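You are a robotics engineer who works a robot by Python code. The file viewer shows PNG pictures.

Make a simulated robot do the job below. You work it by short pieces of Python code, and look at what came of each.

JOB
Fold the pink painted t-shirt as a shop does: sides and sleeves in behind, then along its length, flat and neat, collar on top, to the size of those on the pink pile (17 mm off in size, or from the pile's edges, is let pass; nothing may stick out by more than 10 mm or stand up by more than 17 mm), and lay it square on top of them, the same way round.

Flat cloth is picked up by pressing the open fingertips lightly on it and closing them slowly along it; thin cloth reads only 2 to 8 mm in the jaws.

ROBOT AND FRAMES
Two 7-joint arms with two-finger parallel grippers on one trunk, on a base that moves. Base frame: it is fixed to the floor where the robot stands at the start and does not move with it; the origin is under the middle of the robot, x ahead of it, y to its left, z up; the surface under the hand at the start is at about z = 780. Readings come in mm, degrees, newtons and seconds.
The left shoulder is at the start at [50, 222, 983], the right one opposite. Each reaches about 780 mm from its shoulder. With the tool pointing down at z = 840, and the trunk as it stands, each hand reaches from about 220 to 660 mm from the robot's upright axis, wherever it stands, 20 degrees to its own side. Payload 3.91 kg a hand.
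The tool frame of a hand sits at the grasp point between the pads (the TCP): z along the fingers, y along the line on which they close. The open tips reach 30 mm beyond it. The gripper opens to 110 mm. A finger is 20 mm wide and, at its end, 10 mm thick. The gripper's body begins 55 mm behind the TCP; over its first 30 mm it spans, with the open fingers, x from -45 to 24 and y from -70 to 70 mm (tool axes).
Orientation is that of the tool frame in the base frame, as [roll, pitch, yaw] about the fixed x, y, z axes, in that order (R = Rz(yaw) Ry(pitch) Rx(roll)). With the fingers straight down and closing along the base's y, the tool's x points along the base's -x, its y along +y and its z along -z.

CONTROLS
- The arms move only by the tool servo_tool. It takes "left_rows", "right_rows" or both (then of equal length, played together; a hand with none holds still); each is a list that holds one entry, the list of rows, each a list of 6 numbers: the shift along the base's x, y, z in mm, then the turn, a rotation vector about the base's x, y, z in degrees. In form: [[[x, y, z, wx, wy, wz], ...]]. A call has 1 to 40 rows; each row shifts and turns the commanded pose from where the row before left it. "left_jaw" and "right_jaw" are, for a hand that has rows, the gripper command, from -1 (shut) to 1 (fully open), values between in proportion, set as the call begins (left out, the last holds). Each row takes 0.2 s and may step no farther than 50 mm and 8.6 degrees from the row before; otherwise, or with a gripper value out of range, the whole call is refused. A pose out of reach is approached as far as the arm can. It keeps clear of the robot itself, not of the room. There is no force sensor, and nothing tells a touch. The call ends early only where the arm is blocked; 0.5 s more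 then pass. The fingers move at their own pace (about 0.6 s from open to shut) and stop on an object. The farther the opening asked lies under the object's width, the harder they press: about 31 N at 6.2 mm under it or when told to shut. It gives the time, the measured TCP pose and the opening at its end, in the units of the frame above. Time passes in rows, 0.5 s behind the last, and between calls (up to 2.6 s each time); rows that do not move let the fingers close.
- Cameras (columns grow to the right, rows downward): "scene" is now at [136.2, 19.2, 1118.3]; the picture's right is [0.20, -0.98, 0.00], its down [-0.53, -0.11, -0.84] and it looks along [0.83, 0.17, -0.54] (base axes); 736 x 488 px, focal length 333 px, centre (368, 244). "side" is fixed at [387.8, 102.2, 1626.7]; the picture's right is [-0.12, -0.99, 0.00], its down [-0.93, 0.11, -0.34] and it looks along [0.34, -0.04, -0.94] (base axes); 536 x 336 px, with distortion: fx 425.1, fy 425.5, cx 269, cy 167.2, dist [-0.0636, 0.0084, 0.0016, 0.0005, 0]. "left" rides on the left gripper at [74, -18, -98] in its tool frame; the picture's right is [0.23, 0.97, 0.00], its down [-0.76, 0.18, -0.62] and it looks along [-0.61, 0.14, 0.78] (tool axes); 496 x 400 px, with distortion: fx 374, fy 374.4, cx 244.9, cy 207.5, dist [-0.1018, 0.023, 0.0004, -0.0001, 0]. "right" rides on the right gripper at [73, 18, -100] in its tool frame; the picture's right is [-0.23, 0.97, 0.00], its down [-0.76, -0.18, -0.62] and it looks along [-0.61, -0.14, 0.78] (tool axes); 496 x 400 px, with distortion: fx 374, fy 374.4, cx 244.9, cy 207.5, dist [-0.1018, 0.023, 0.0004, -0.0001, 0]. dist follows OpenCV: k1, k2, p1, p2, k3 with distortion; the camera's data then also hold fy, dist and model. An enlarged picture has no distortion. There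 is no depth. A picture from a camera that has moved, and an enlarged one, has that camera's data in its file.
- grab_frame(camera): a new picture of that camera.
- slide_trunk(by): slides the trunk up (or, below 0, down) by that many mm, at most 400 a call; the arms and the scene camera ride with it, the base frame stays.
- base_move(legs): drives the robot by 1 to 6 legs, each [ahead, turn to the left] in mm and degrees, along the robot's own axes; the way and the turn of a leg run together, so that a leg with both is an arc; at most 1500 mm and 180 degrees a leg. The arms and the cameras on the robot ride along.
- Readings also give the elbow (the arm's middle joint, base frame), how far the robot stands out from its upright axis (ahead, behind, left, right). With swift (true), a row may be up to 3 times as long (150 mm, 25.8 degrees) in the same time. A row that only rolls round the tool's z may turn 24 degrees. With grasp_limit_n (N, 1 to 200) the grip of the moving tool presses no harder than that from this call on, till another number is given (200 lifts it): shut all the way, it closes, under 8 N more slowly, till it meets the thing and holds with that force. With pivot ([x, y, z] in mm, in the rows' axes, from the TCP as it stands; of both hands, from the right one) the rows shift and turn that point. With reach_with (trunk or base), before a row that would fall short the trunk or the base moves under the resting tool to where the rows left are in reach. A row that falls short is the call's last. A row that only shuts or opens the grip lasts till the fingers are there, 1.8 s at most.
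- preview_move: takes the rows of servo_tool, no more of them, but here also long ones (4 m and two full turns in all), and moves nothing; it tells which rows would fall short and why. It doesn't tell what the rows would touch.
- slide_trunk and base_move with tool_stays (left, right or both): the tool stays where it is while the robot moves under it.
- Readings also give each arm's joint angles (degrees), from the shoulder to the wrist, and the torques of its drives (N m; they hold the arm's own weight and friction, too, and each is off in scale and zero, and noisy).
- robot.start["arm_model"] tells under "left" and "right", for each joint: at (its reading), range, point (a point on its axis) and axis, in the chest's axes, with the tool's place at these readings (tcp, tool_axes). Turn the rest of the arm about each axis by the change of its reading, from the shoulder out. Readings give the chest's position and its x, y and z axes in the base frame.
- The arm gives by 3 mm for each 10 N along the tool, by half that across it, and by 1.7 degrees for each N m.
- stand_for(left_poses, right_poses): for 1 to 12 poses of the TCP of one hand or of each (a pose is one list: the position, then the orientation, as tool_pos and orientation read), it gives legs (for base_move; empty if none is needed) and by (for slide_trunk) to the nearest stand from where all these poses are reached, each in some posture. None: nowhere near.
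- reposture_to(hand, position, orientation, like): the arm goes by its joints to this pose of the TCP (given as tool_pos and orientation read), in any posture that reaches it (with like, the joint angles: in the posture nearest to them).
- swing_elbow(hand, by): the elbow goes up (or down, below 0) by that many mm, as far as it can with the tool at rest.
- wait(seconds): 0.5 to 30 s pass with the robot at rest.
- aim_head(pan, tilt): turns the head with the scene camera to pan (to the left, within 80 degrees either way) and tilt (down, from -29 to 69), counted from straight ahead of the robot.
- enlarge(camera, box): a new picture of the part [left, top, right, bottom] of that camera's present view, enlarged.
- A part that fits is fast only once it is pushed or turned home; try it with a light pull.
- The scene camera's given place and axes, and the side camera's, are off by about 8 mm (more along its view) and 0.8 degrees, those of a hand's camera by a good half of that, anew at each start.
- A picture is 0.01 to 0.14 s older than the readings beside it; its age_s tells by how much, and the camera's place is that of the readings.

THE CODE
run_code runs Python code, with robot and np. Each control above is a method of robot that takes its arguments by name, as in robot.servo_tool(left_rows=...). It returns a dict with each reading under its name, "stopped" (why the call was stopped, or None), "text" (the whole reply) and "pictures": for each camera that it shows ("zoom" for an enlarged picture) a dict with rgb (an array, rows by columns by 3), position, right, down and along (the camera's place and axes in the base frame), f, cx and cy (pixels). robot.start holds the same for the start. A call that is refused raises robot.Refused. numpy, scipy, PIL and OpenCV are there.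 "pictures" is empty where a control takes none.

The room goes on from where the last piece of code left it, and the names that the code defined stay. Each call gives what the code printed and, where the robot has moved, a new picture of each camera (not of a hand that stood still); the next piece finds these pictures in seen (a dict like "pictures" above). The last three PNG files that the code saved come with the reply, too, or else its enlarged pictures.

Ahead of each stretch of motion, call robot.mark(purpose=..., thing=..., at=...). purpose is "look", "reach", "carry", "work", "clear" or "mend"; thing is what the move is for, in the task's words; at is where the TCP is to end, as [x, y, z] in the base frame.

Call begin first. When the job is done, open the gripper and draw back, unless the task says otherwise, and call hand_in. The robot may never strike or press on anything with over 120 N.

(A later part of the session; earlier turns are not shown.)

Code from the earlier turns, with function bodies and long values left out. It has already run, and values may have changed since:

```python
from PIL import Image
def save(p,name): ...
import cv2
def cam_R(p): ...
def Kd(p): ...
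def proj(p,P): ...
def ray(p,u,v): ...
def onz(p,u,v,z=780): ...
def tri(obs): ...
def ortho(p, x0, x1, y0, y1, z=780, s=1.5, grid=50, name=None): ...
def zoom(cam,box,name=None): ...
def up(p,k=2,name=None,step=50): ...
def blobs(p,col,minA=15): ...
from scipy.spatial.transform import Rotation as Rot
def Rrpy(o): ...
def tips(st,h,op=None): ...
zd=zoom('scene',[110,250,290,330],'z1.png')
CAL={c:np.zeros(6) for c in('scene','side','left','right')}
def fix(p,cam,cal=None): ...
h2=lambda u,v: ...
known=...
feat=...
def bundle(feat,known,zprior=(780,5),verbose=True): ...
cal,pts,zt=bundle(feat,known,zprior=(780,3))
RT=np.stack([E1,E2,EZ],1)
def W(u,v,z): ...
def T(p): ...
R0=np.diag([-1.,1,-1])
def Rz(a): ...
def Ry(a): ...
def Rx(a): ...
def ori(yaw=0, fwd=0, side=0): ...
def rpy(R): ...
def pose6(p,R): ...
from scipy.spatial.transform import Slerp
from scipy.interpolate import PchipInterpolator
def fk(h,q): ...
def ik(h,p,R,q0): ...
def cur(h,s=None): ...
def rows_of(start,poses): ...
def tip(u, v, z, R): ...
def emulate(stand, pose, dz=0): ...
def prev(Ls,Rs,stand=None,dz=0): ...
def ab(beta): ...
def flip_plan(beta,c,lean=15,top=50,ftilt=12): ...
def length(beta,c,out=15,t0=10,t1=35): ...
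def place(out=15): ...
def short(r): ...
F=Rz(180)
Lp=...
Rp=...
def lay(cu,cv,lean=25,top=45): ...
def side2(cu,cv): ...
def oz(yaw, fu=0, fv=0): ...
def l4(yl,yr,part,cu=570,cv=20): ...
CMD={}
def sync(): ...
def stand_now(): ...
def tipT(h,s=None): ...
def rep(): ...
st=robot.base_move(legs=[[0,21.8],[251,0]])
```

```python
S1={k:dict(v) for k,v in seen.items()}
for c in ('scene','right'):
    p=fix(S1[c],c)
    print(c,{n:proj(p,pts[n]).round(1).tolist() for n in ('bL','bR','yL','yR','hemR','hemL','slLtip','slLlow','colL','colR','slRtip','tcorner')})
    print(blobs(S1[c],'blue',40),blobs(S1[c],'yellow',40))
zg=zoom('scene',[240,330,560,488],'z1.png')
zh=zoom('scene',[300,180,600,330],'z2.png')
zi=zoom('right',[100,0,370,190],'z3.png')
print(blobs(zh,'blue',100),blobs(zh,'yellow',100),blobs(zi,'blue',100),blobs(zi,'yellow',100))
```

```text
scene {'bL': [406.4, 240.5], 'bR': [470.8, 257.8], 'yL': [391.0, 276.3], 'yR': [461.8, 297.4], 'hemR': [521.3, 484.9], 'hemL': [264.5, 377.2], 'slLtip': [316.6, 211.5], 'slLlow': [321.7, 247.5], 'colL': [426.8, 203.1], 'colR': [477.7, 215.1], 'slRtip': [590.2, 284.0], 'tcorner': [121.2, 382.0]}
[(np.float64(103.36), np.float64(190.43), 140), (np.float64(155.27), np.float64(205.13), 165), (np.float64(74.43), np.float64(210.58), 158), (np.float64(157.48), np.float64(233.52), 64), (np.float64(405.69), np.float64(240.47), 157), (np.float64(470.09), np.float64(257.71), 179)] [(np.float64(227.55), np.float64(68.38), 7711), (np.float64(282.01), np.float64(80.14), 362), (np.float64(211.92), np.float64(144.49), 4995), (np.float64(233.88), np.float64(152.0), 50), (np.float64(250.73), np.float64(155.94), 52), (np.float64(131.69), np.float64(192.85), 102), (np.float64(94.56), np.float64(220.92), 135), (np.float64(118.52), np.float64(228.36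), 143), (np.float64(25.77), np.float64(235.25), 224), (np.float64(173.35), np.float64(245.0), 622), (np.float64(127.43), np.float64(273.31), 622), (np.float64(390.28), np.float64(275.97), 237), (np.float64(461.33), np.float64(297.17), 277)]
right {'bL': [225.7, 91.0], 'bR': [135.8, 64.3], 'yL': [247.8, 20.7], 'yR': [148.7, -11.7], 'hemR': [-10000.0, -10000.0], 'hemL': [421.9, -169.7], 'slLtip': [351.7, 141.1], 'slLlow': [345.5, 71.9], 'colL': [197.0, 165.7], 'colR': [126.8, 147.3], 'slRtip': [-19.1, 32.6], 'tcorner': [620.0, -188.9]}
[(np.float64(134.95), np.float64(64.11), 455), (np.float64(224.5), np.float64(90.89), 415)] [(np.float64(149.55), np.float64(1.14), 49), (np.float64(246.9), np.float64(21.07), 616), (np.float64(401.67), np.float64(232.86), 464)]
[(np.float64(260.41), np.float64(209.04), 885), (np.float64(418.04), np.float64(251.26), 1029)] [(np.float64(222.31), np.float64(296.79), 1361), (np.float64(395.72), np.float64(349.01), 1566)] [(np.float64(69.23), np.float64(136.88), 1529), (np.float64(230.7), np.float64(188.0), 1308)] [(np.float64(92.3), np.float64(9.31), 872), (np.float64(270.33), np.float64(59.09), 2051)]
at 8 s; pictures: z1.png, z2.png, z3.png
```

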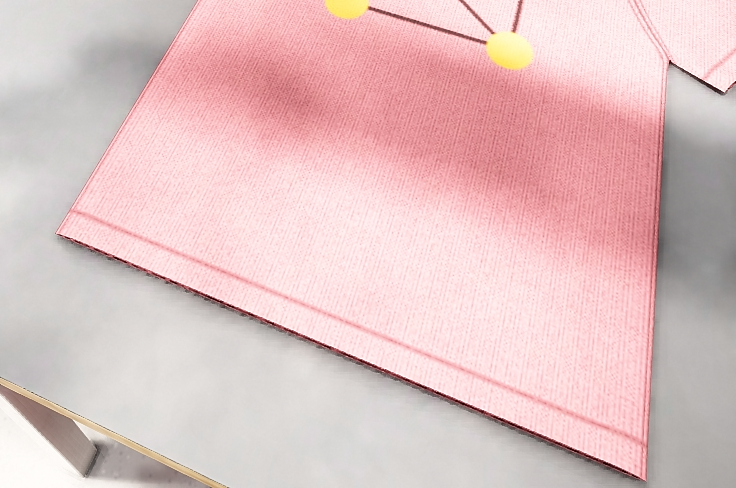

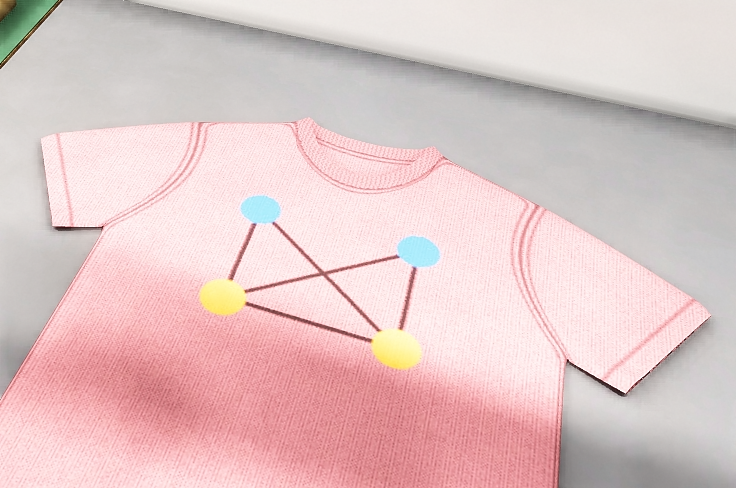

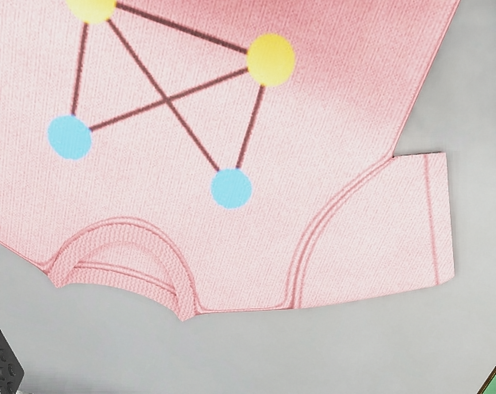

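```python
for n,uv in [('bL',(260.41,209.04)),('bR',(418.04,251.26)),('yL',(222.31,296.79)),('yR',(395.72,349.01)),('slLtip',(41,138)),('slRtip',(710,317)),('slRlow',(626,394)),('pitR',(568,359)),('pitL',(104,226)),('slLlow',(52,228))]:
    feat[n][1].append(('scene',zh,uv))
feat['hemL'][1].append(('scene',zg,(56,234)));feat['hemR'][1].append(('scene',zg,(646,481)))
for n,uv in [('bR',(69.23,136.88)),('bL',(230.7,188.0)),('yL',(270.33,59.09)),('pitL',(393,156)),('slLlow',(445,152)),('slLtip',(455,277))]:
    feat[n][1].append(('right',zi,uv))
cal,pts,zt=bundle(feat,known,zprior=(780,3),verbose=False);CAL.update(cal);print(zt,CAL)
for n in pts: print(n,T(pts[n]).round(1))
def orthoT(p,cam,u0,u1,v0,v1,z=783,s=1.5,grid=50,name=None,marks=()):
    p=fix(p,cam);H=int((u1-u0)*s);Wd=int((v1-v0)*s)
    U=u1-np.arange(H)/s;V=v1-np.arange(Wd)/s
    P=np.stack([np.repeat(U[:,None],Wd,1),np.repeat(V[None],H,0),np.full((H,Wd),z,float)],-1)@RT.T
    uv=proj(p,P).astype(np.float32)
    im=cv2.remap(np.asarray(p['rgb']).astype(np.uint8),uv[...,0],uv[...,1],cv2.INTER_CUBIC).copy()
    if grid:
        ov=im.copy();xs=np.arange(np.ceil(u0/grid)*grid,u1,grid);ys=np.arange(np.ceil(v0/grid)*grid,v1,grid)
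        for x in xs: r=int(round((u1-x)*s));cv2.line(ov,(0,r),(Wd,r),(0,0,255),1)
        for y in ys: c=int(round((v1-y)*s));cv2.line(ov,(c,0),(c,H),(0,0,255),1)
        im=cv2.addWeighted(im,0.75,ov,0.25,0)
        for x in xs: cv2.putText(im,str(int(x)),(2,int((u1-x)*s)-2),0,0.42,(0,90,0),1)
        for y in ys: cv2.putText(im,str(int(y)),(int((v1-y)*s)+2,12),0,0.42,(0,90,0),1)
    for m in marks:
        m=np.array(m,float).reshape(-1,2);q=np.stack([(v1-m[:,1])*s,(u1-m[:,0])*s],1).round().astype(np.int32)
        if len(q)==1: cv2.circle(im,tuple(int(a) for a in q[0]),3,(0,160,0),-1)
        else: cv2.polylines(im,[q],True,(0,160,0),1)
    if name: Image.fromarray(im).save(name)
    return im
orthoT(S1['scene'],'scene',430,950,-80,500,s=1.7,name='o1.png',marks=[(877,301),(476,301)]);
```

```text
777.3561649972954 {'scene': array([ 4.5675001 , -5.10364401, -0.62718816, -0.50689733, -0.34056625,
        0.17293387]), 'side': array([ 3.74516316, -3.7898502 ,  6.9025367 ,  0.09047263,  0.15590685,
       -0.34062634]), 'left': array([ 5.44230713,  0.01129435,  0.7566852 , -0.16564049,  0.01898092,
       -0.63189405]), 'right': array([ 1.80258031,  0.58497643,  7.89983956,  0.32383131, -0.8388515 ,
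       -0.51721628])}
hemR [461.3  43.  781.4]
hemL [461.3 375.2 781.5]
slRlow [707.2   5.5 782.6]
slRtip [797.5 -50.7 781.5]
pitR [722.4  40.9 781.4]
slLlow [707.9 412.5 782.2]
pitL [723.2 377.6 780.8]
yL [688.7 270.  783.6]
yR [688.6 148.6 783.6]
bL [782.4 269.9 783.6]
bR [782.2 148.5 783.7]
colL [911.1 261.9 781.3]
colR [911.  153.7 781.2]
slLtip [798.5 469.6 781.7]
tcorner [387.2 552.8 778.2]
P_colfar [ 932.9 -165.7  809.5]
P_colnear [ 835.5 -152.3  808.5]
P_shnear [ 793.7 -172.3  814.4]
P_shfar [ 969.7 -196.7  814. ]
P_bluenear [ 810.3 -273.   818.3]
P_bluefar [ 926.  -288.4  816.1]
Q_colnear [ 834.4 -143.5  788. ]
Q_colfar [ 933.8 -162.2  787.1]
at 8 s; pictures: o1.png
```

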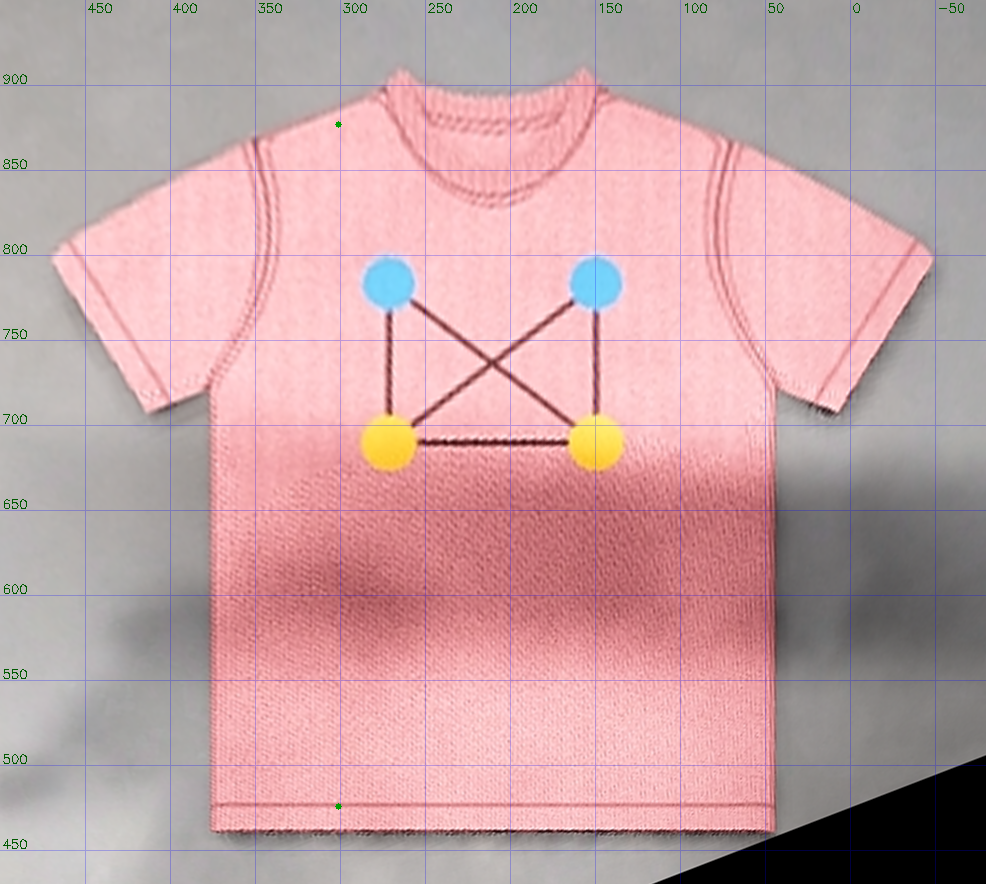

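```python
def jaw(mm): return float(np.clip(-1+2*mm/110,-1,1))
def path(start,wps,ks,ease=True):
    # wps: TCP poses; ks: row numbers at which they are reached. Interpolates the fingertip's place.
    n=ks[-1];P=[start]+list(wps);k=np.array([0]+list(ks),float)
    tp=np.array([p+R[:,2]*30 for p,R in P])
    t=np.arange(1,n+1)/n
    if ease: t=0.45*t+0.55*(0.5-0.5*np.cos(np.pi*t))
    t=np.clip(t*n,0,n)
    xs=PchipInterpolator(k,tp,axis=0)(t) if len(P)>2 else tp[0]+np.outer(t/n,tp[1]-tp[0])
    Rs=Slerp(k,Rot.from_matrix([R for p,R in P]))(t).as_matrix()
    return [(x-R[:,2]*30,R) for x,R in zip(xs,Rs)]
def go(Lp=None,Rp=None,lj=None,rj=None,dry=False,quiet=False,**kw):
    global st
    a={}
    for h,P,j in(('left',Lp,lj),('right',Rp,rj)):
        if P is not None:
            rows=rows_of(CMD[h],P);r=np.array(rows)
            ms,mr=np.linalg.norm(r[:,:3],axis=1).max(),np.linalg.norm(r[:,3:],axis=1).max()
            if dry: print(h,len(rows),'max step',ms.round(1),mr.round(1))
            a[h+'_rows']=[rows]
            if j is not None and not dry: a[h+'_jaw']=jaw(j)
    pv=short(robot.preview_move(**a))
    if dry or pv!='OK':
        print('preview:',pv);return pv=='OK'
    st=robot.servo_tool(**a,**kw)
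    if Lp is not None: CMD['left']=Lp[-1]
    if Rp is not None: CMD['right']=Rp[-1]
    if not quiet or st['stopped']: rep()
    if st['stopped']: print(st['text']);sync()
    return not st['stopped']
def hold(h,n): return [CMD[h]]*n
RL=ori()@F;RR=ori(0,10)
Lp=path(CMD['left'],[tip(480,400,960,ori(115)),tip(476,301,800,RL)],[13,24])
Rp=path(CMD['right'],[tip(820,290,960,ori(14,6)),tip(870,301,800,RR)],[13,24])
go(Lp,Rp,dry=True)
robot.mark(purpose='reach',thing='pink painted t-shirt',at=list(Lp[-1][0]))
go(Lp,Rp,lj=46,rj=46)
```

```text
left 24 max step 24.3 8.4
right 24 max step 22.7 1.8
preview: OK
t 13.4 stopped None stand [212.2 133.6  31.3] chest z 1113.3
left tip [476.4 300.9 799.6] err [ 0.4 -0.2 -0.4] open 45.9 q [101.9, 10.1, -120.2, 114.5, -90.3, 59.9, 69.8] elbow [ 373.  527. 1165.]
right tip [869.5 301.5 799.6] err [-0.6  0.5 -0.4] open 46.2 q [84.1, 9.3, -105.4, 29.9, -86.9, 70.7, -126.5] elbow [ 640.   94. 1078.]
at 13 s; pictures: scene, right, left, side
```

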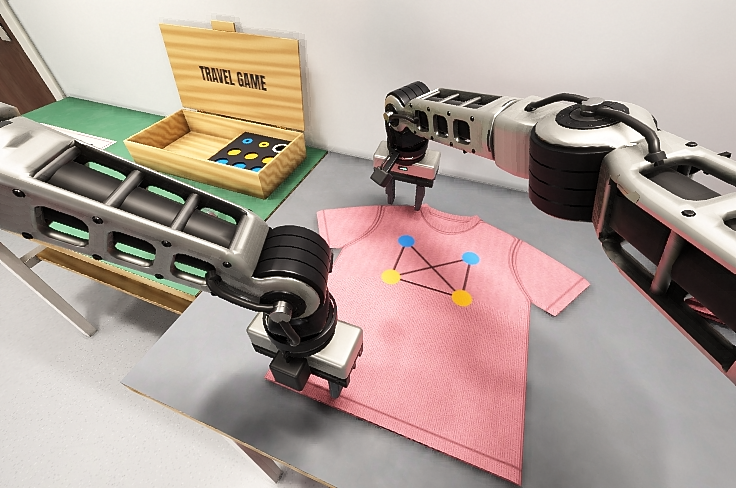

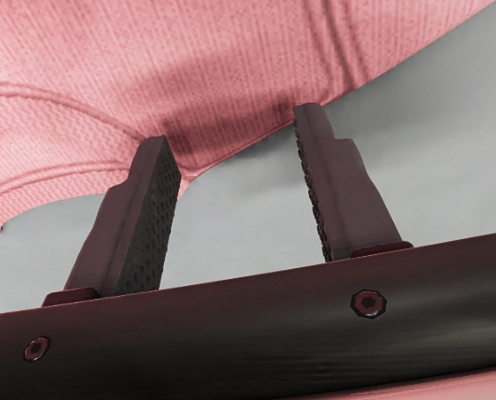

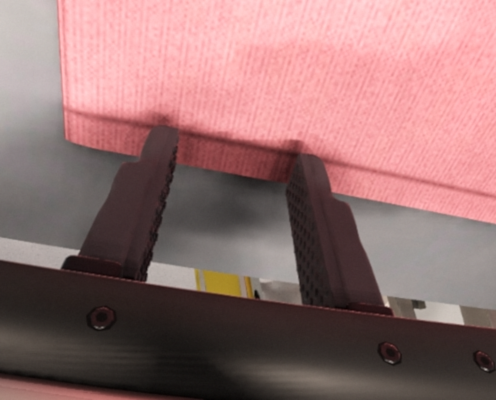

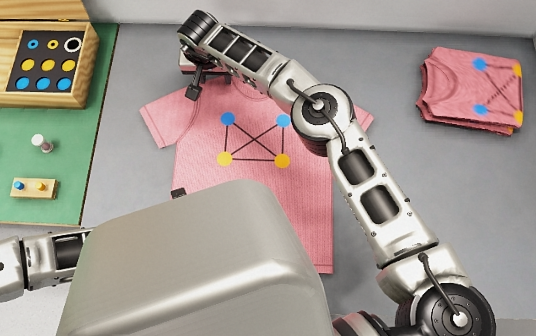

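```python
S2={k:dict(v) for k,v in seen.items()}
def fmarks(h,op):
    p,R=CMD[h];t=T(p+R[:,2]*30);x=T(R[:,0]);y=T(R[:,1]);out=[]
    for s in(1,-1): out.append([(t+x*a+y*s*b)[:2] for a,b in((10,op/2),(-10,op/2),(-10,op/2+10),(10,op/2+10))])
    return out
a=orthoT(S2['left'],'left',430,540,220,400,s=4,grid=20,marks=fmarks('left',46)+[(461.3,375.2)])
b=orthoT(S2['right'],'right',810,920,220,400,s=4,grid=20,marks=fmarks('right',46)+[(911.1,261.9)])
Image.fromarray(np.vstack([b,a])).save('o1.png')
print(tri([(fix(S2['left'],'left'),65,141),(fix(zg,'scene'),56,234),(fix(zd,'scene'),537,214)]),pts['hemL'])
print(st['robot x, y, heading'],st['chest position'],S2['scene']['position'],S1['scene']['position'])
```

```text
(array([513.18915898, 295.05279849, 784.48949175]), [0.5382524626721688, 0.8697393140860663, 0.8592394188630448]) [515.31752985 296.61914733 781.46995538]
[230.8, 98.0, 22.1] [232.7, 94.2, 1113.3] [ 355.7  127.4 1227. ] [ 355.5  127.3 1227. ]
at 13 s; pictures: o1.png
```

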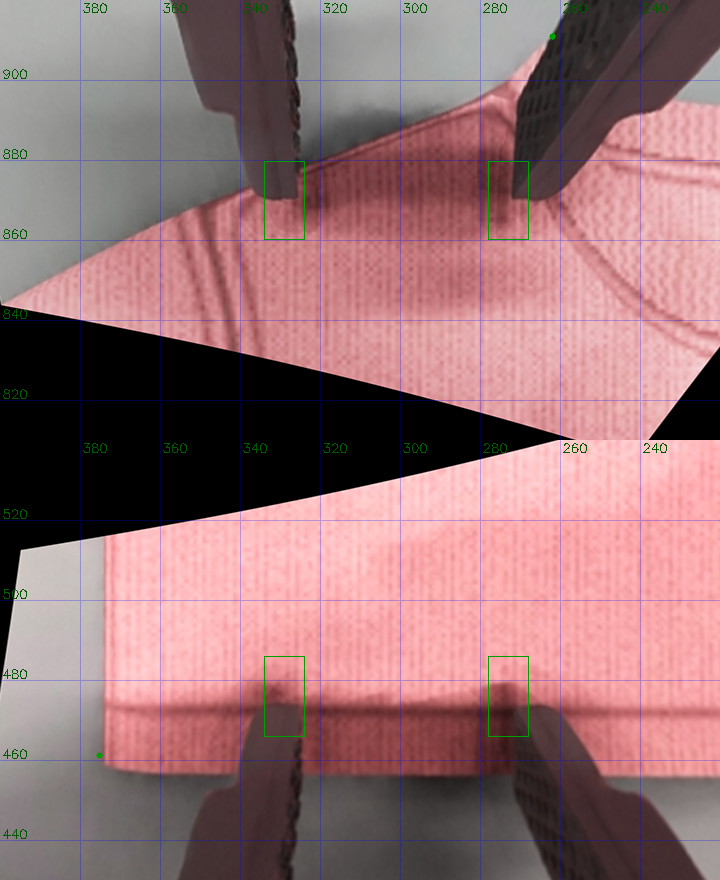

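```python
tq0={h:np.array(st[h+'_joint torques']) for h in('left','right')}
Lp=path(CMD['left'],[tip(474,301,780,RL)],[4]);Rp=path(CMD['right'],[tip(870,301,781.5,RR)],[4])
robot.mark(purpose='reach',thing='pink painted t-shirt',at=list(Lp[-1][0]))
go(Lp,Rp)
for h in tq0: print(h,tq0[h],np.array(st[h+'_joint torques'])-tq0[h])
```

```text
t 14.6 stopped None stand [212.2 133.6  31.3] chest z 1113.6
left tip [474.4 301.3 782.7] err [0.4 0.2 2.7] open 45.9 q [99.8, 9.5, -121.8, 113.8, -93.1, 58.7, 70.9] elbow [ 377.  526. 1154.]
right tip [870.  301.2 783.4] err [-0.   0.2  1.9] open 46.2 q [82.0, 7.6, -105.3, 26.0, -86.9, 69.3, -128.3] elbow [ 634.  102. 1067.]
left [11.24  0.05  4.7  -0.74  0.08 -0.12  0.09] [-1.79 -0.54 -1.87 -0.08  0.29 -0.13  0.  ]
right [14.69  0.24  2.81 -0.86 -0.14 -0.16  0.05] [-2.51 -0.38 -0.62  0.16  0.12  0.    0.03]
at 15 s; pictures: scene, right, left, side
```

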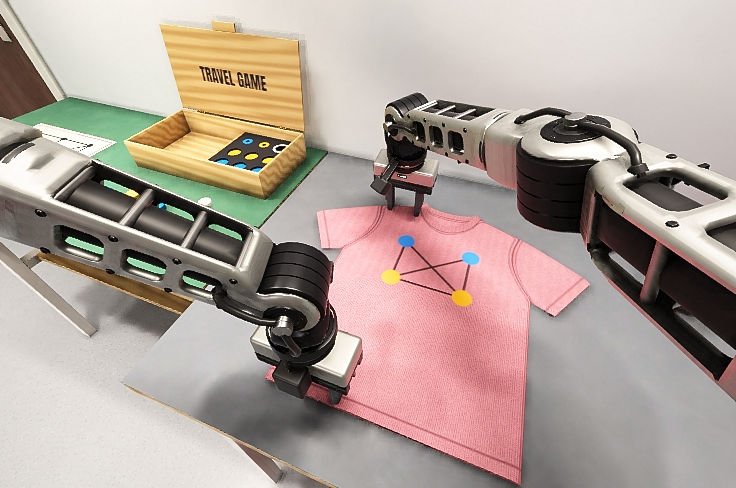

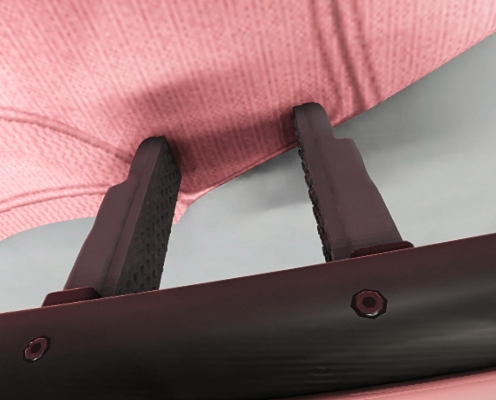

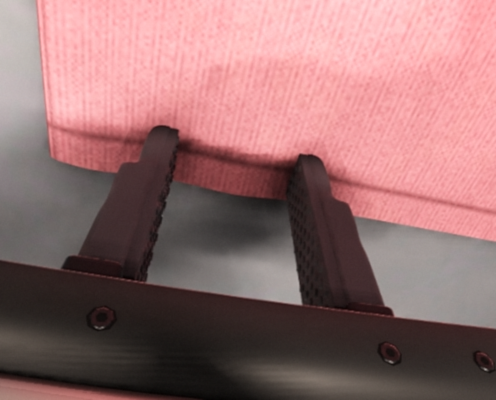

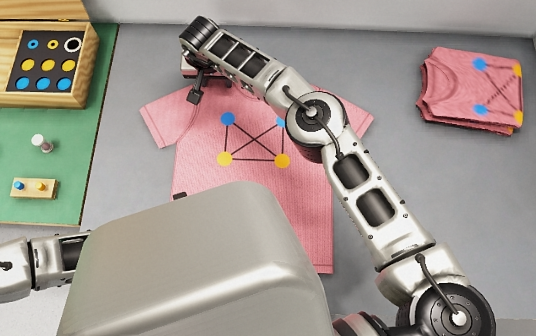

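```python
robot.mark(purpose='work',thing='pink painted t-shirt',at=list(CMD['left'][0]))
go(hold('left',1),hold('right',1),lj=0,rj=0,grasp_limit_n=7.5)
```

```text
t 18.5 stopped None stand [212.2 133.6  31.2] chest z 1113.3
left tip [474.7 301.2 782.7] err [0.5 0.2 2.7] open 2.8 q [99.8, 9.8, -121.8, 114.0, -93.5, 58.5, 71.1] elbow [ 375.  528. 1153.]
right tip [869.7 301.8 783.7] err [-0.3  0.8  2.2] open 3.4 q [82.0, 7.6, -105.2, 26.1, -86.9, 69.3, -128.2] elbow [ 635.  102. 1067.]
at 18 s; pictures: scene, right, left, side
```

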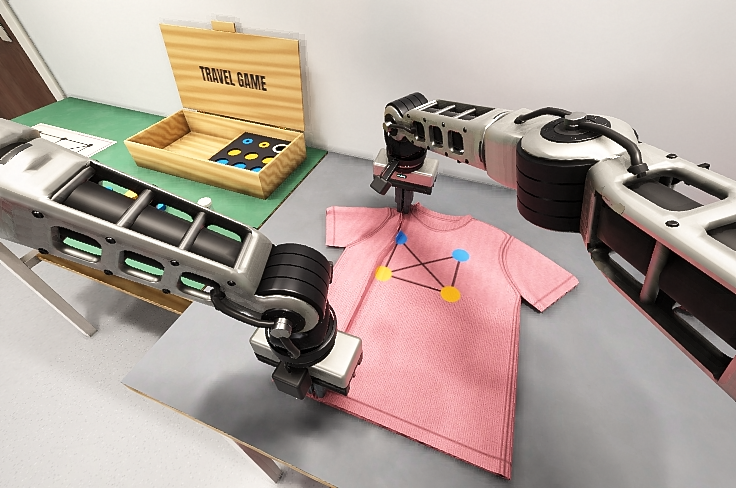

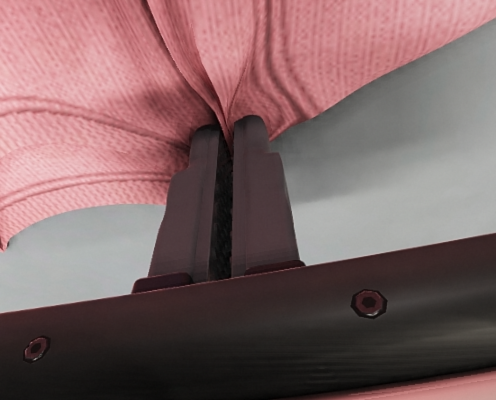

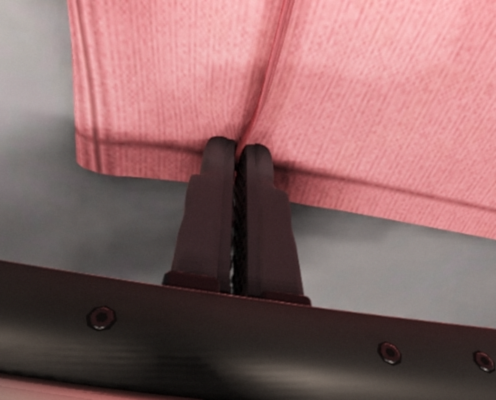

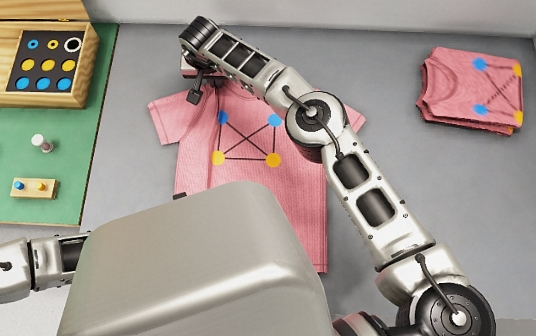

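```python
Lp=path(CMD['left'],[tip(474,298,850,RL)],[6]);Rp=path(CMD['right'],[tip(870,298,851,RR)],[6])
robot.mark(purpose='work',thing='pink painted t-shirt',at=list(Lp[-1][0]))
go(Lp,Rp,lj=0,rj=0,grasp_limit_n=25)
zoom('scene',[230,330,470,488],'z1.png');
```

```text
t 20.1 stopped None stand [212.2 133.6  31.3] chest z 1113.7
left tip [473.7 298.3 850.1] err [-0.2  0.2  0.1] open 2.5 q [107.6, 12.2, -114.9, 117.4, -83.1, 64.1, 68.4] elbow [ 361.  532. 1195.]
right tip [870.4 298.5 851.1] err [0.4 0.5 0.1] open 3.4 q [89.8, 12.9, -104.6, 36.6, -86.6, 75.3, -124.2] elbow [ 649.   79. 1108.]
at 20 s; pictures: scene, right, left, side, z1.png
```

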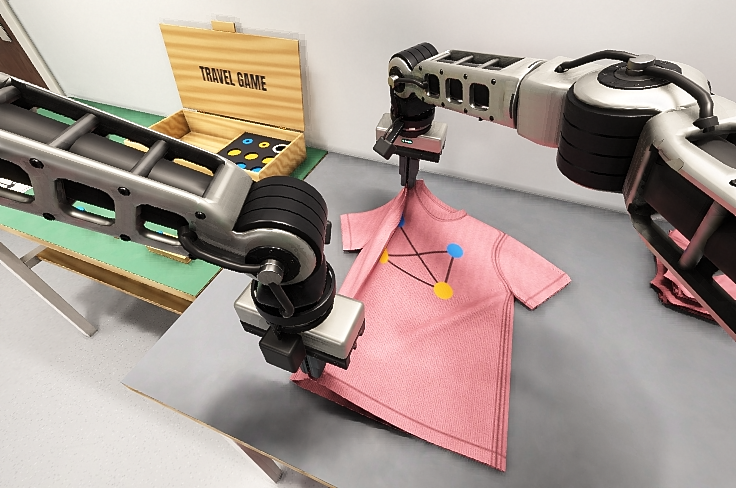

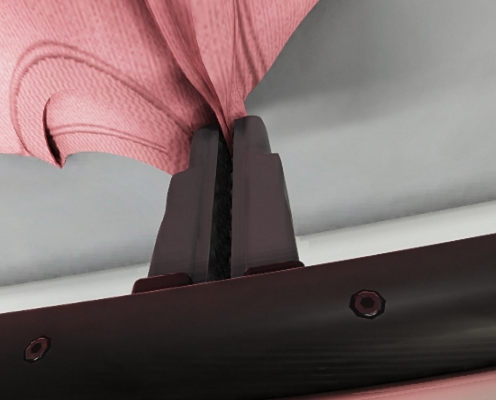

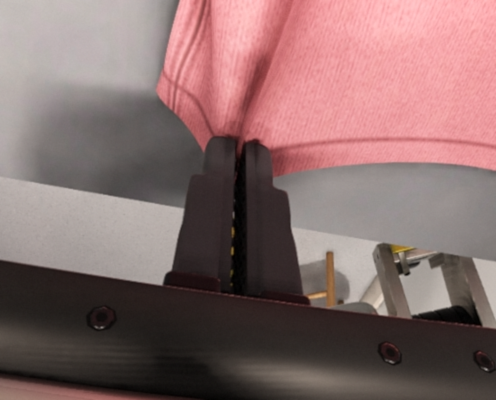

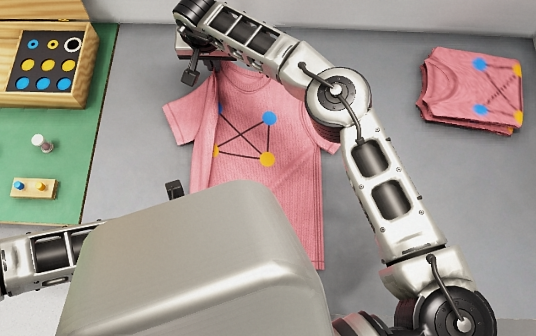

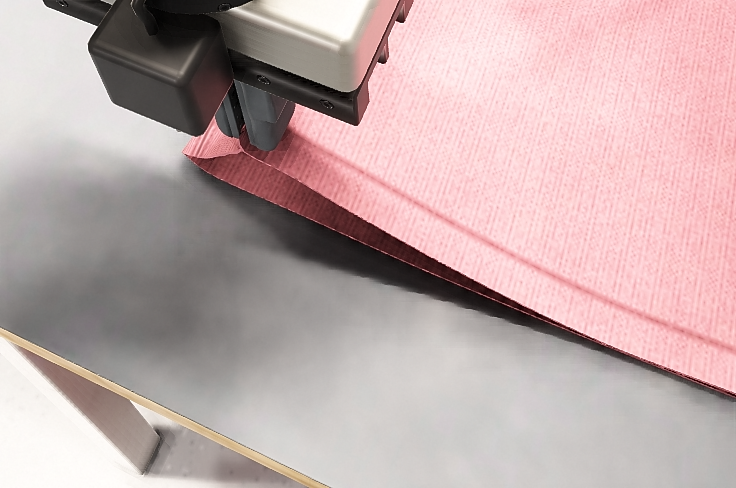

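```python
Lp=path(CMD['left'],[tip(478,275,792,RL)],[6])
robot.mark(purpose='mend',thing='hem of the pink painted t-shirt',at=list(Lp[-1][0]))
go(Lp,None,quiet=True)
Lp=hold('left',2)+path(CMD['left'],[tip(478,282,815,RL),tip(478,325,822,RL)],[3,6])
go(Lp,None,lj=50,grasp_limit_n=25)
orthoT(seen['left'],'left',420,560,220,420,s=4,grid=20,name='o1.png');
zoom('scene',[230,330,470,488],'z1.png');
```

```text
t 24.1 stopped None stand [212.2 133.6  31.3] chest z 1113.5
left tip [477.5 325.  822. ] err [-0.5 -0.1  0. ] open 50.2 q [105.1, 15.2, -119.4, 116.2, -87.2, 61.2, 65.2] elbow [ 353.  546. 1180.]
right tip [870.6 298.3 850.6] err [ 0.6  0.3 -0.4] open 3.4 q [89.8, 12.9, -104.6, 36.6, -86.7, 75.3, -124.2] elbow [ 649.   79. 1107.]
at 24 s; pictures: scene, left, side, o1.png, z1.png
```

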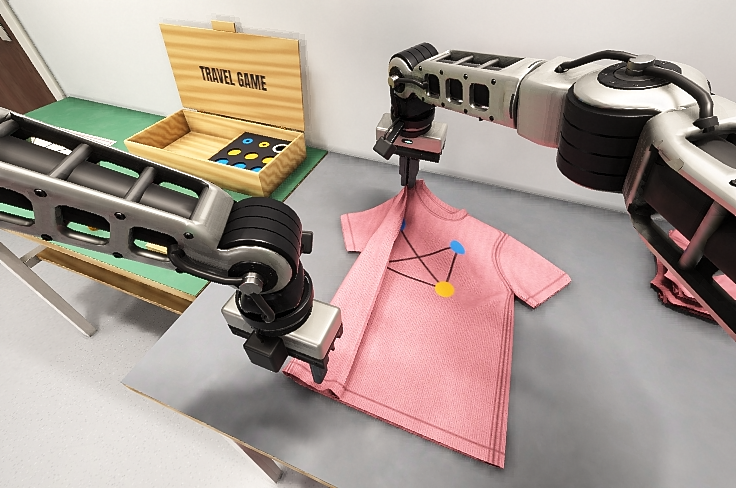

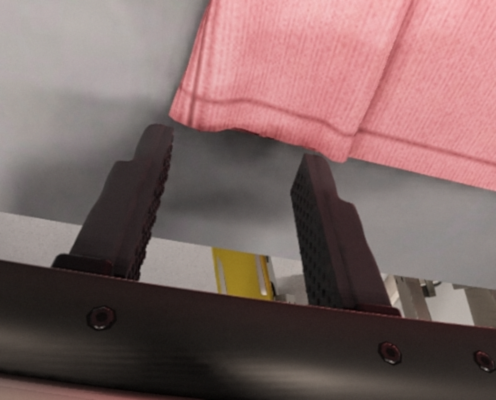

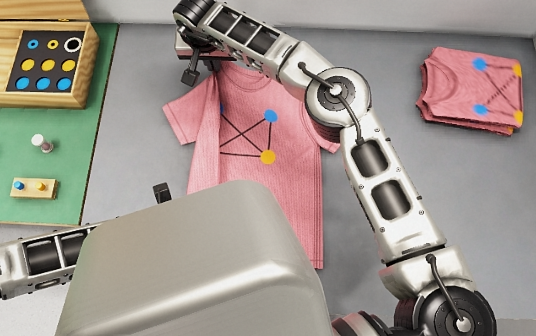

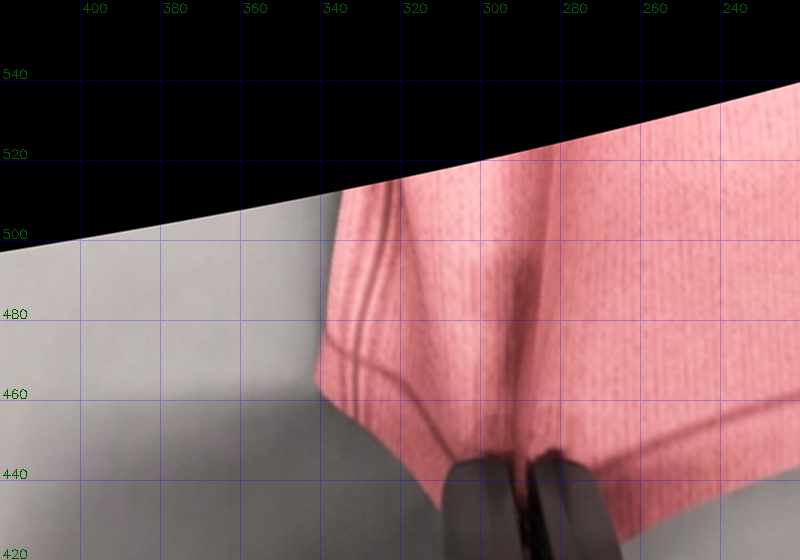

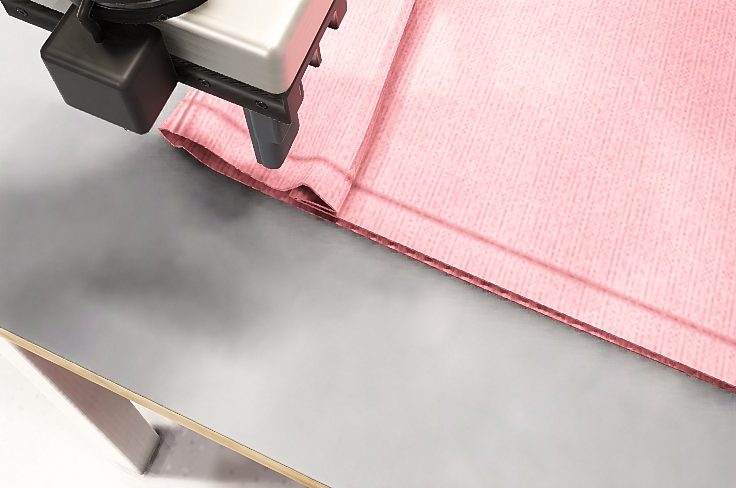

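```python
orthoT(seen['left'],'left',420,560,220,420,z=786,s=4,grid=20,name='o1.png');
zz=zoom('scene',[230,330,470,488])
X,e=tri([(fix(seen['left'],'left'),170,116),(fix(zz,'scene'),160,130)]);print(T(X),e)
```

```text
[474.08992988 353.9557083  792.53807972] [0.7223514262725674, 0.7223514262725211]
at 24 s; pictures: o1.png
```

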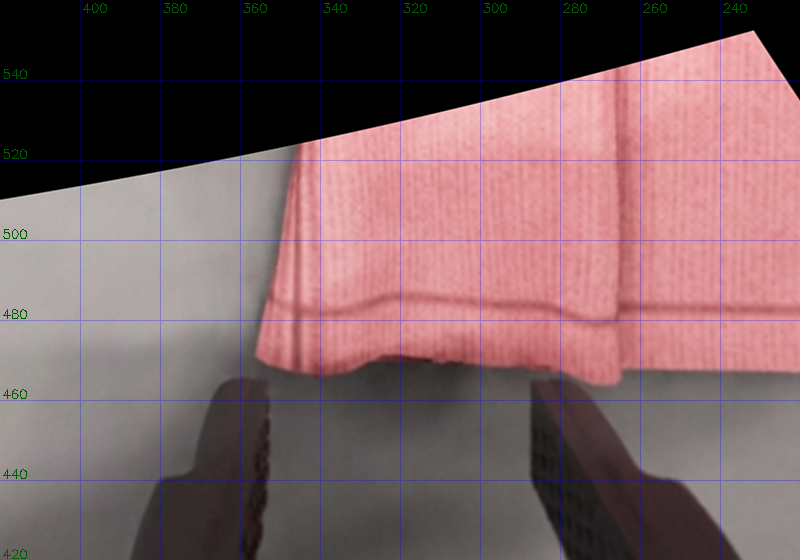

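```python
RL=ori(0,0,-4)@F
Lp=path(CMD['left'],[tip(486,339,808,RL),tip(488,340,780,RL)],[3,7])
robot.mark(purpose='mend',thing='hem corner of the pink painted t-shirt',at=list(Lp[-1][0]))
go(Lp,None,lj=42)
a=st['pictures']['left']['rgb']
go(hold('left',1),None,lj=0,grasp_limit_n=7.5)
Image.fromarray(np.hstack([a,st['pictures']['left']['rgb']]).astype(np.uint8)).save('o1.png')
```

```text
t 26.0 stopped None stand [212.2 133.6  31.3] chest z 1113.6
left tip [487.6 340.5 782.2] err [-0.5  0.3  2.2] open 41.9 q [98.9, 18.1, -122.1, 111.4, -90.6, 56.5, 59.2] elbow [ 347.  560. 1148.]
right tip [870.4 298.3 850.8] err [ 0.4  0.3 -0.2] open 3.4 q [89.8, 12.8, -104.6, 36.6, -86.7, 75.3, -124.2] elbow [ 649.   79. 1107.]
Traceback (most recent call last):
  File "code27", line 6, in <module>
    a=st['pictures']['left']['rgb']
      ~~~~~~~~~~~~~~^^^^^^^^
KeyError: 'left'
at 26 s; pictures: scene, left, side
```

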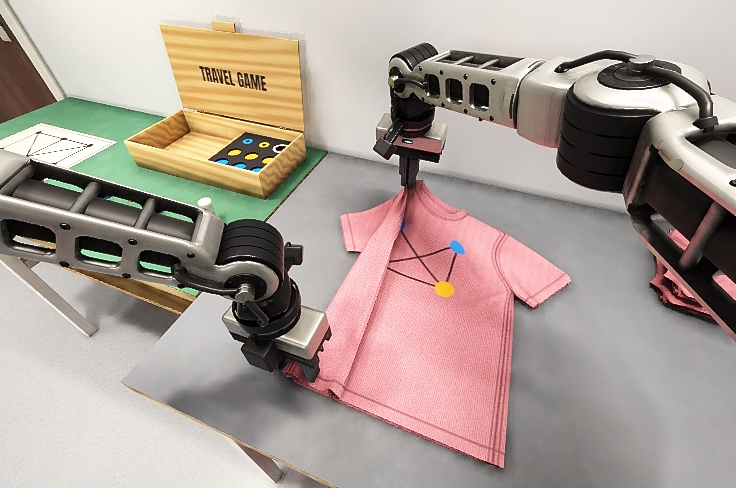

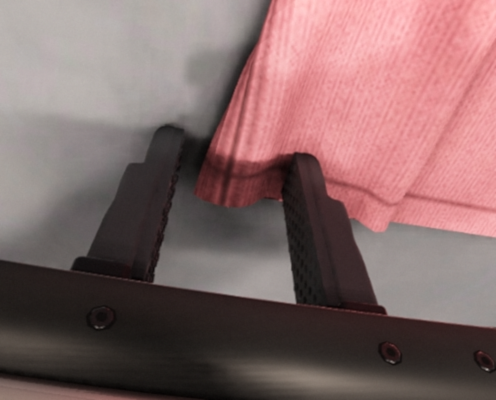

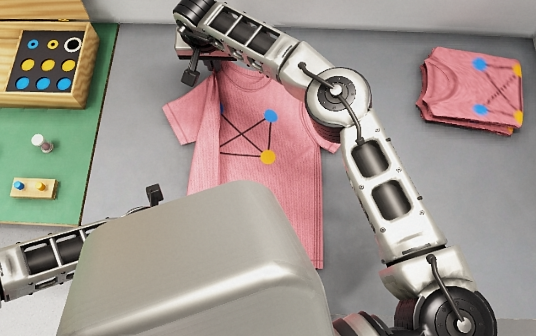

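```python
def grab(c): 
    r=robot.grab_frame(camera=c);return r['pictures'][c]
go(hold('left',1),None,lj=0,grasp_limit_n=7.5)
```

```text
t 29.1 stopped None stand [212.2 133.6  31.3] chest z 1113.5
left tip [488.1 338.3 782.1] err [ 0.  -1.6  2.1] open 3.4 q [98.6, 18.3, -121.8, 111.3, -90.3, 56.2, 58.6] elbow [ 347.  561. 1146.]
right tip [869.9 298.3 850.9] err [-0.2  0.3 -0.1] open 3.4 q [89.8, 12.9, -104.6, 36.9, -86.7, 75.3, -124.0] elbow [ 649.   78. 1108.]
at 29 s; pictures: scene, left, side
```

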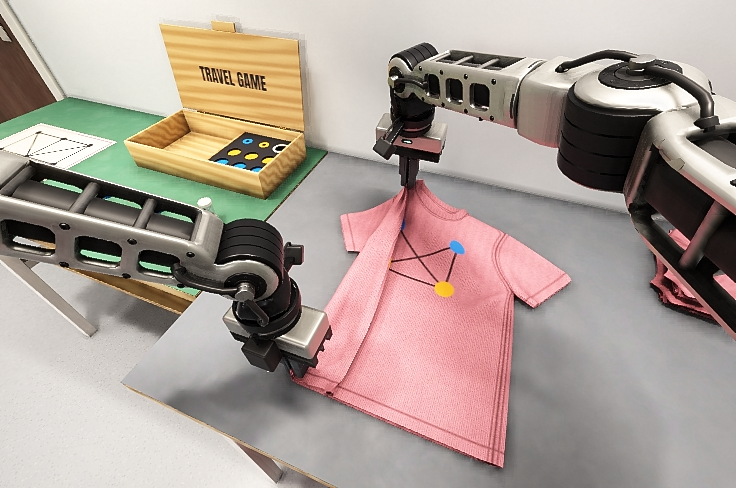

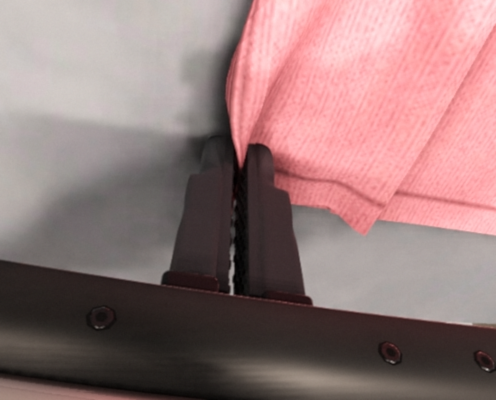

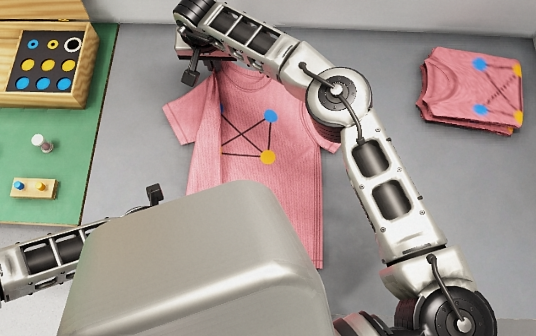

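```python
pl=fix(S2['left'],'left')
for uv in [(220,270),(330,285),(430,305)]: print('floor ray',T(onz(pl,*uv,0)).round(),ray(pl,*uv).round(2))
def pair(mid,ang,dz,z,leanL,leanR,dist=392):
    # line from hem hand (left) to shoulder hand (right) points along ang (table frame)
    a=np.array([np.cos(np.radians(ang)),np.sin(np.radians(ang))]);h=np.sqrt(dist**2-dz**2)/2
    return tip(*(np.array(mid)-h*a),z+dz,ori(ang,0,leanL)@F),tip(*(np.array(mid)+h*a),z,ori(ang,6,leanR))
k=[pair((675,312),-6,20,880,0,3),pair((680,300),-15,45,1000,10,12),pair((700,310),-38,50,1100,22,25),pair((710,315),-59,50,1135,30,32)]
ks=[6,13,21,28]
Lp=path(CMD['left'],[a for a,b in k],ks);Rp=path(CMD['right'],[b for a,b in k],ks)
def dists(Lp,Rp): return np.array([np.linalg.norm(a[0]+a[1][:,2]*30-b[0]-b[1][:,2]*30) for a,b in zip(Lp,Rp)]).round(0)
print(dists(Lp,Rp));go(Lp,Rp,dry=True)
```

```text
floor ray [-474.  178.    0.] [-0.74  0.02 -0.67]
floor ray [-472. -250.   -0.] [-0.74 -0.26 -0.62]
floor ray [-514. -716.    0.] [-0.7  -0.48 -0.53]
[390. 390. 390. 390. 390. 391. 392. 392. 393. 393. 393. 392. 392. 391.
 390. 390. 390. 391. 392. 392. 392. 392. 392. 392. 391. 392. 392. 392.]
left 28 max step 27.5 4.2
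right 28 max step 27.7 4.3
preview: OK
at 29 s; pictures: scene, side
```

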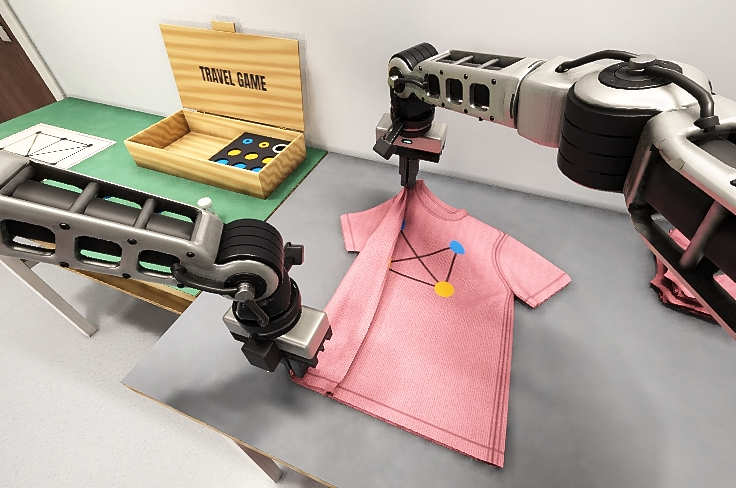

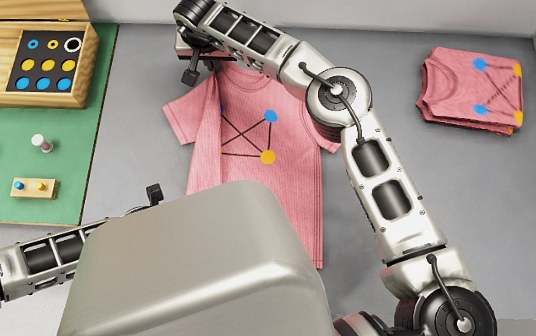

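```python
robot.mark(purpose='work',thing='pink painted t-shirt (turn it over)',at=list(Lp[-1][0]))
go(Lp,Rp,lj=0,rj=0,grasp_limit_n=28)
```

```text
t 35.2 stopped None stand [212.2 133.6  31.3] chest z 1113.2
left tip [ 609.7  481.6 1185.3] err [-0.2 -0.1  0.3] open 3.1 q [128.8, 25.1, -93.9, 83.7, -82.1, 90.7, -31.9] elbow [ 272.  552. 1286.]
right tip [ 810.3  148.3 1135.2] err [ 0.2 -0.1  0.2] open 3.4 q [126.0, 54.8, -97.3, 98.6, -92.7, 89.8, -46.0] elbow [ 624. -152. 1221.]
at 35 s; pictures: scene, right, left, side
```

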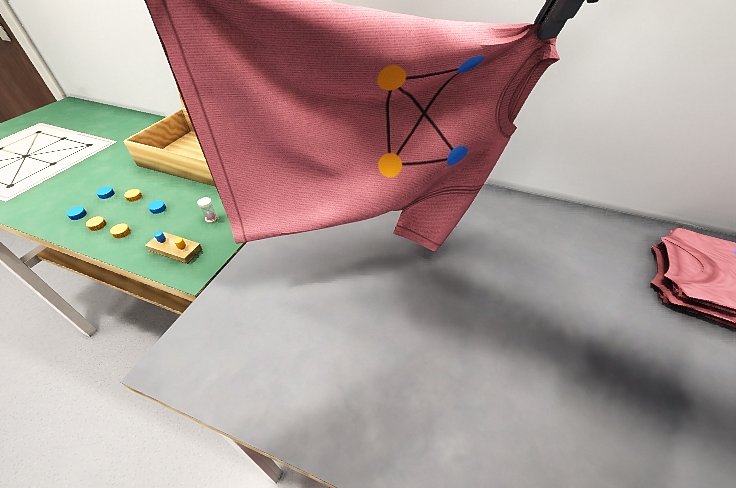

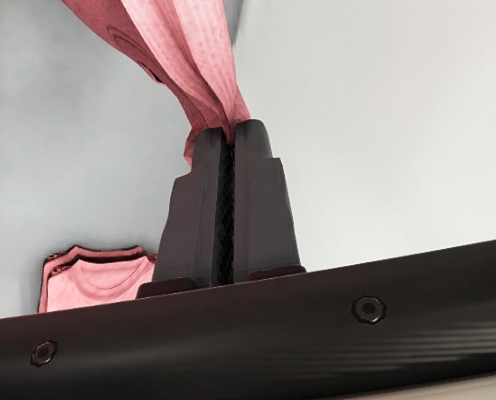

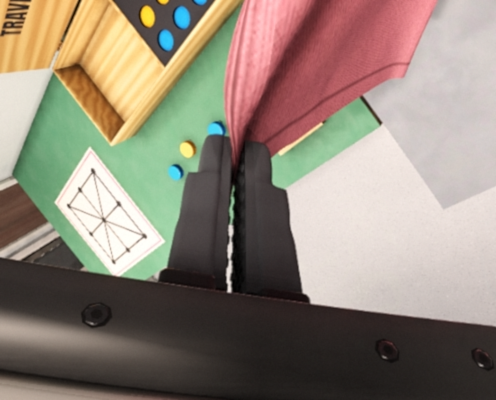

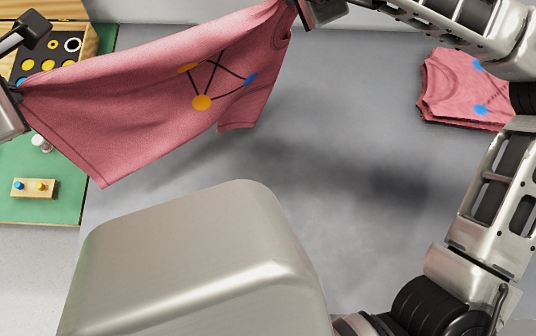

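```python
A=fix(seen['scene'],'scene');B=fix(seen['side'],'side')
for n,a,b in [('tip',(435,251),(253,127)),('low',(393,233),(217,133)),('hem',(236,242),(102,189)),('yR',(390,165),(201,102)),('bR',(457,155),(251,79))]:
    X,e=tri([(A,*a),(B,*b)]);print(n,T(X).round(),np.round(e,1))
zoom('side',[10,0,330,200],'z1.png');
```

```text
tip [755. 212. 806.] [0.3 0.3]
low [712. 279. 864.] [0.4 0.4]
hem [581. 473. 895.] [0.2 0.2]
yR [714. 291. 984.] [0.2 0.2]
bR [756. 209. 995.] [1. 1.]
at 36 s; pictures: z1.png
```

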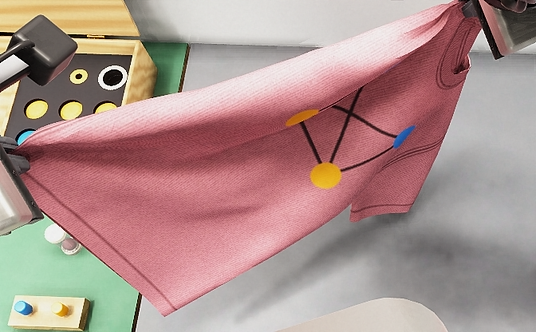

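```python
CV=-15;VR=CV-184;VL=CV+209
def layposes():
    R_=[(700,1135,40),(790,1130,50),(745,1085,48),(600,945,36),(470,822,26),(440,800,25)]
    L_=[(705,1187,40),(805,1185,50),(762,1140,48),(605,1000,34),(462,875,18),(425,850,10)]
    Rp=[tip(u,VR,z,ori(-90,6,l)) for u,z,l in R_];Lp=[tip(u,VL-3,z,ori(-90,0,l)@F) for u,z,l in L_]
    return Lp,Rp
Lp,Rp=layposes();print(dists(Lp,Rp))
for stand in [(70,98,-3),(86,102,-3),(100,105,-3)]:
    print(stand,short(prev(Lp,Rp,stand,0)))
```

```text
[393. 394. 394. 394. 394. 393.]
(70, 98, -3) OK
(86, 102, -3) OK
(100, 105, -3) OK
at 36 s; pictures: scene, side
```

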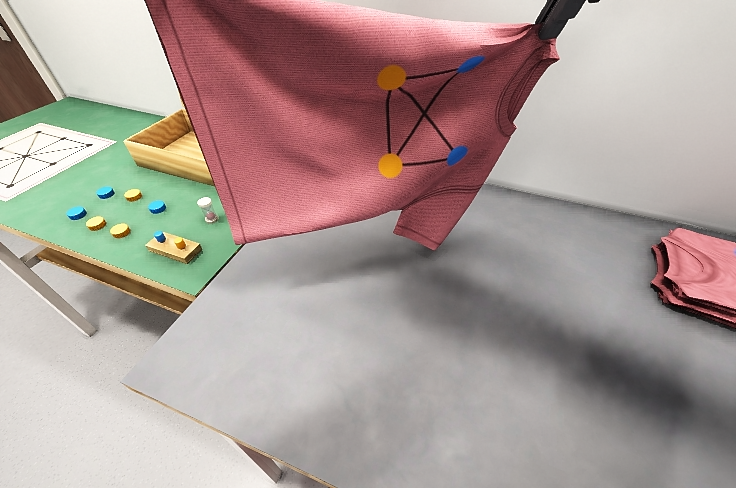

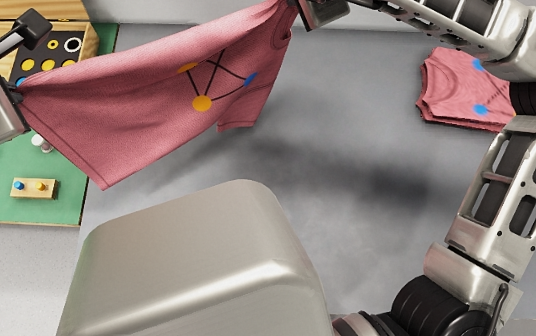

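```python
robot.mark(purpose='work',thing='pink painted t-shirt (turn it over)',at=list(W(608,221,1210)))
st=robot.base_move(legs=[[-30,-31.3],[-95,0]])
sync();rep();print(st['stands out'],T(st['chest position']))
```

```text
t 38.7 stopped None stand [ 89.7 124.9  -0.3] chest z 1113.2
left tip [ 610.5  215.1 1184.8] err [0. 0. 0.] open 3.1 q [128.8, 25.2, -93.9, 83.9, -82.2, 90.6, -31.8] elbow [ 360.  451. 1286.]
right tip [ 607.3 -174.1 1135.2] err [0. 0. 0.] open 3.4 q [125.9, 54.9, -97.2, 98.6, -92.7, 89.8, -46.0] elbow [ 291. -333. 1221.]
[530.0, 290.0, 390.0, 520.0] [  90.37307915  122.52508545 1113.2       ]
at 39 s; pictures: scene, right, left, side
```

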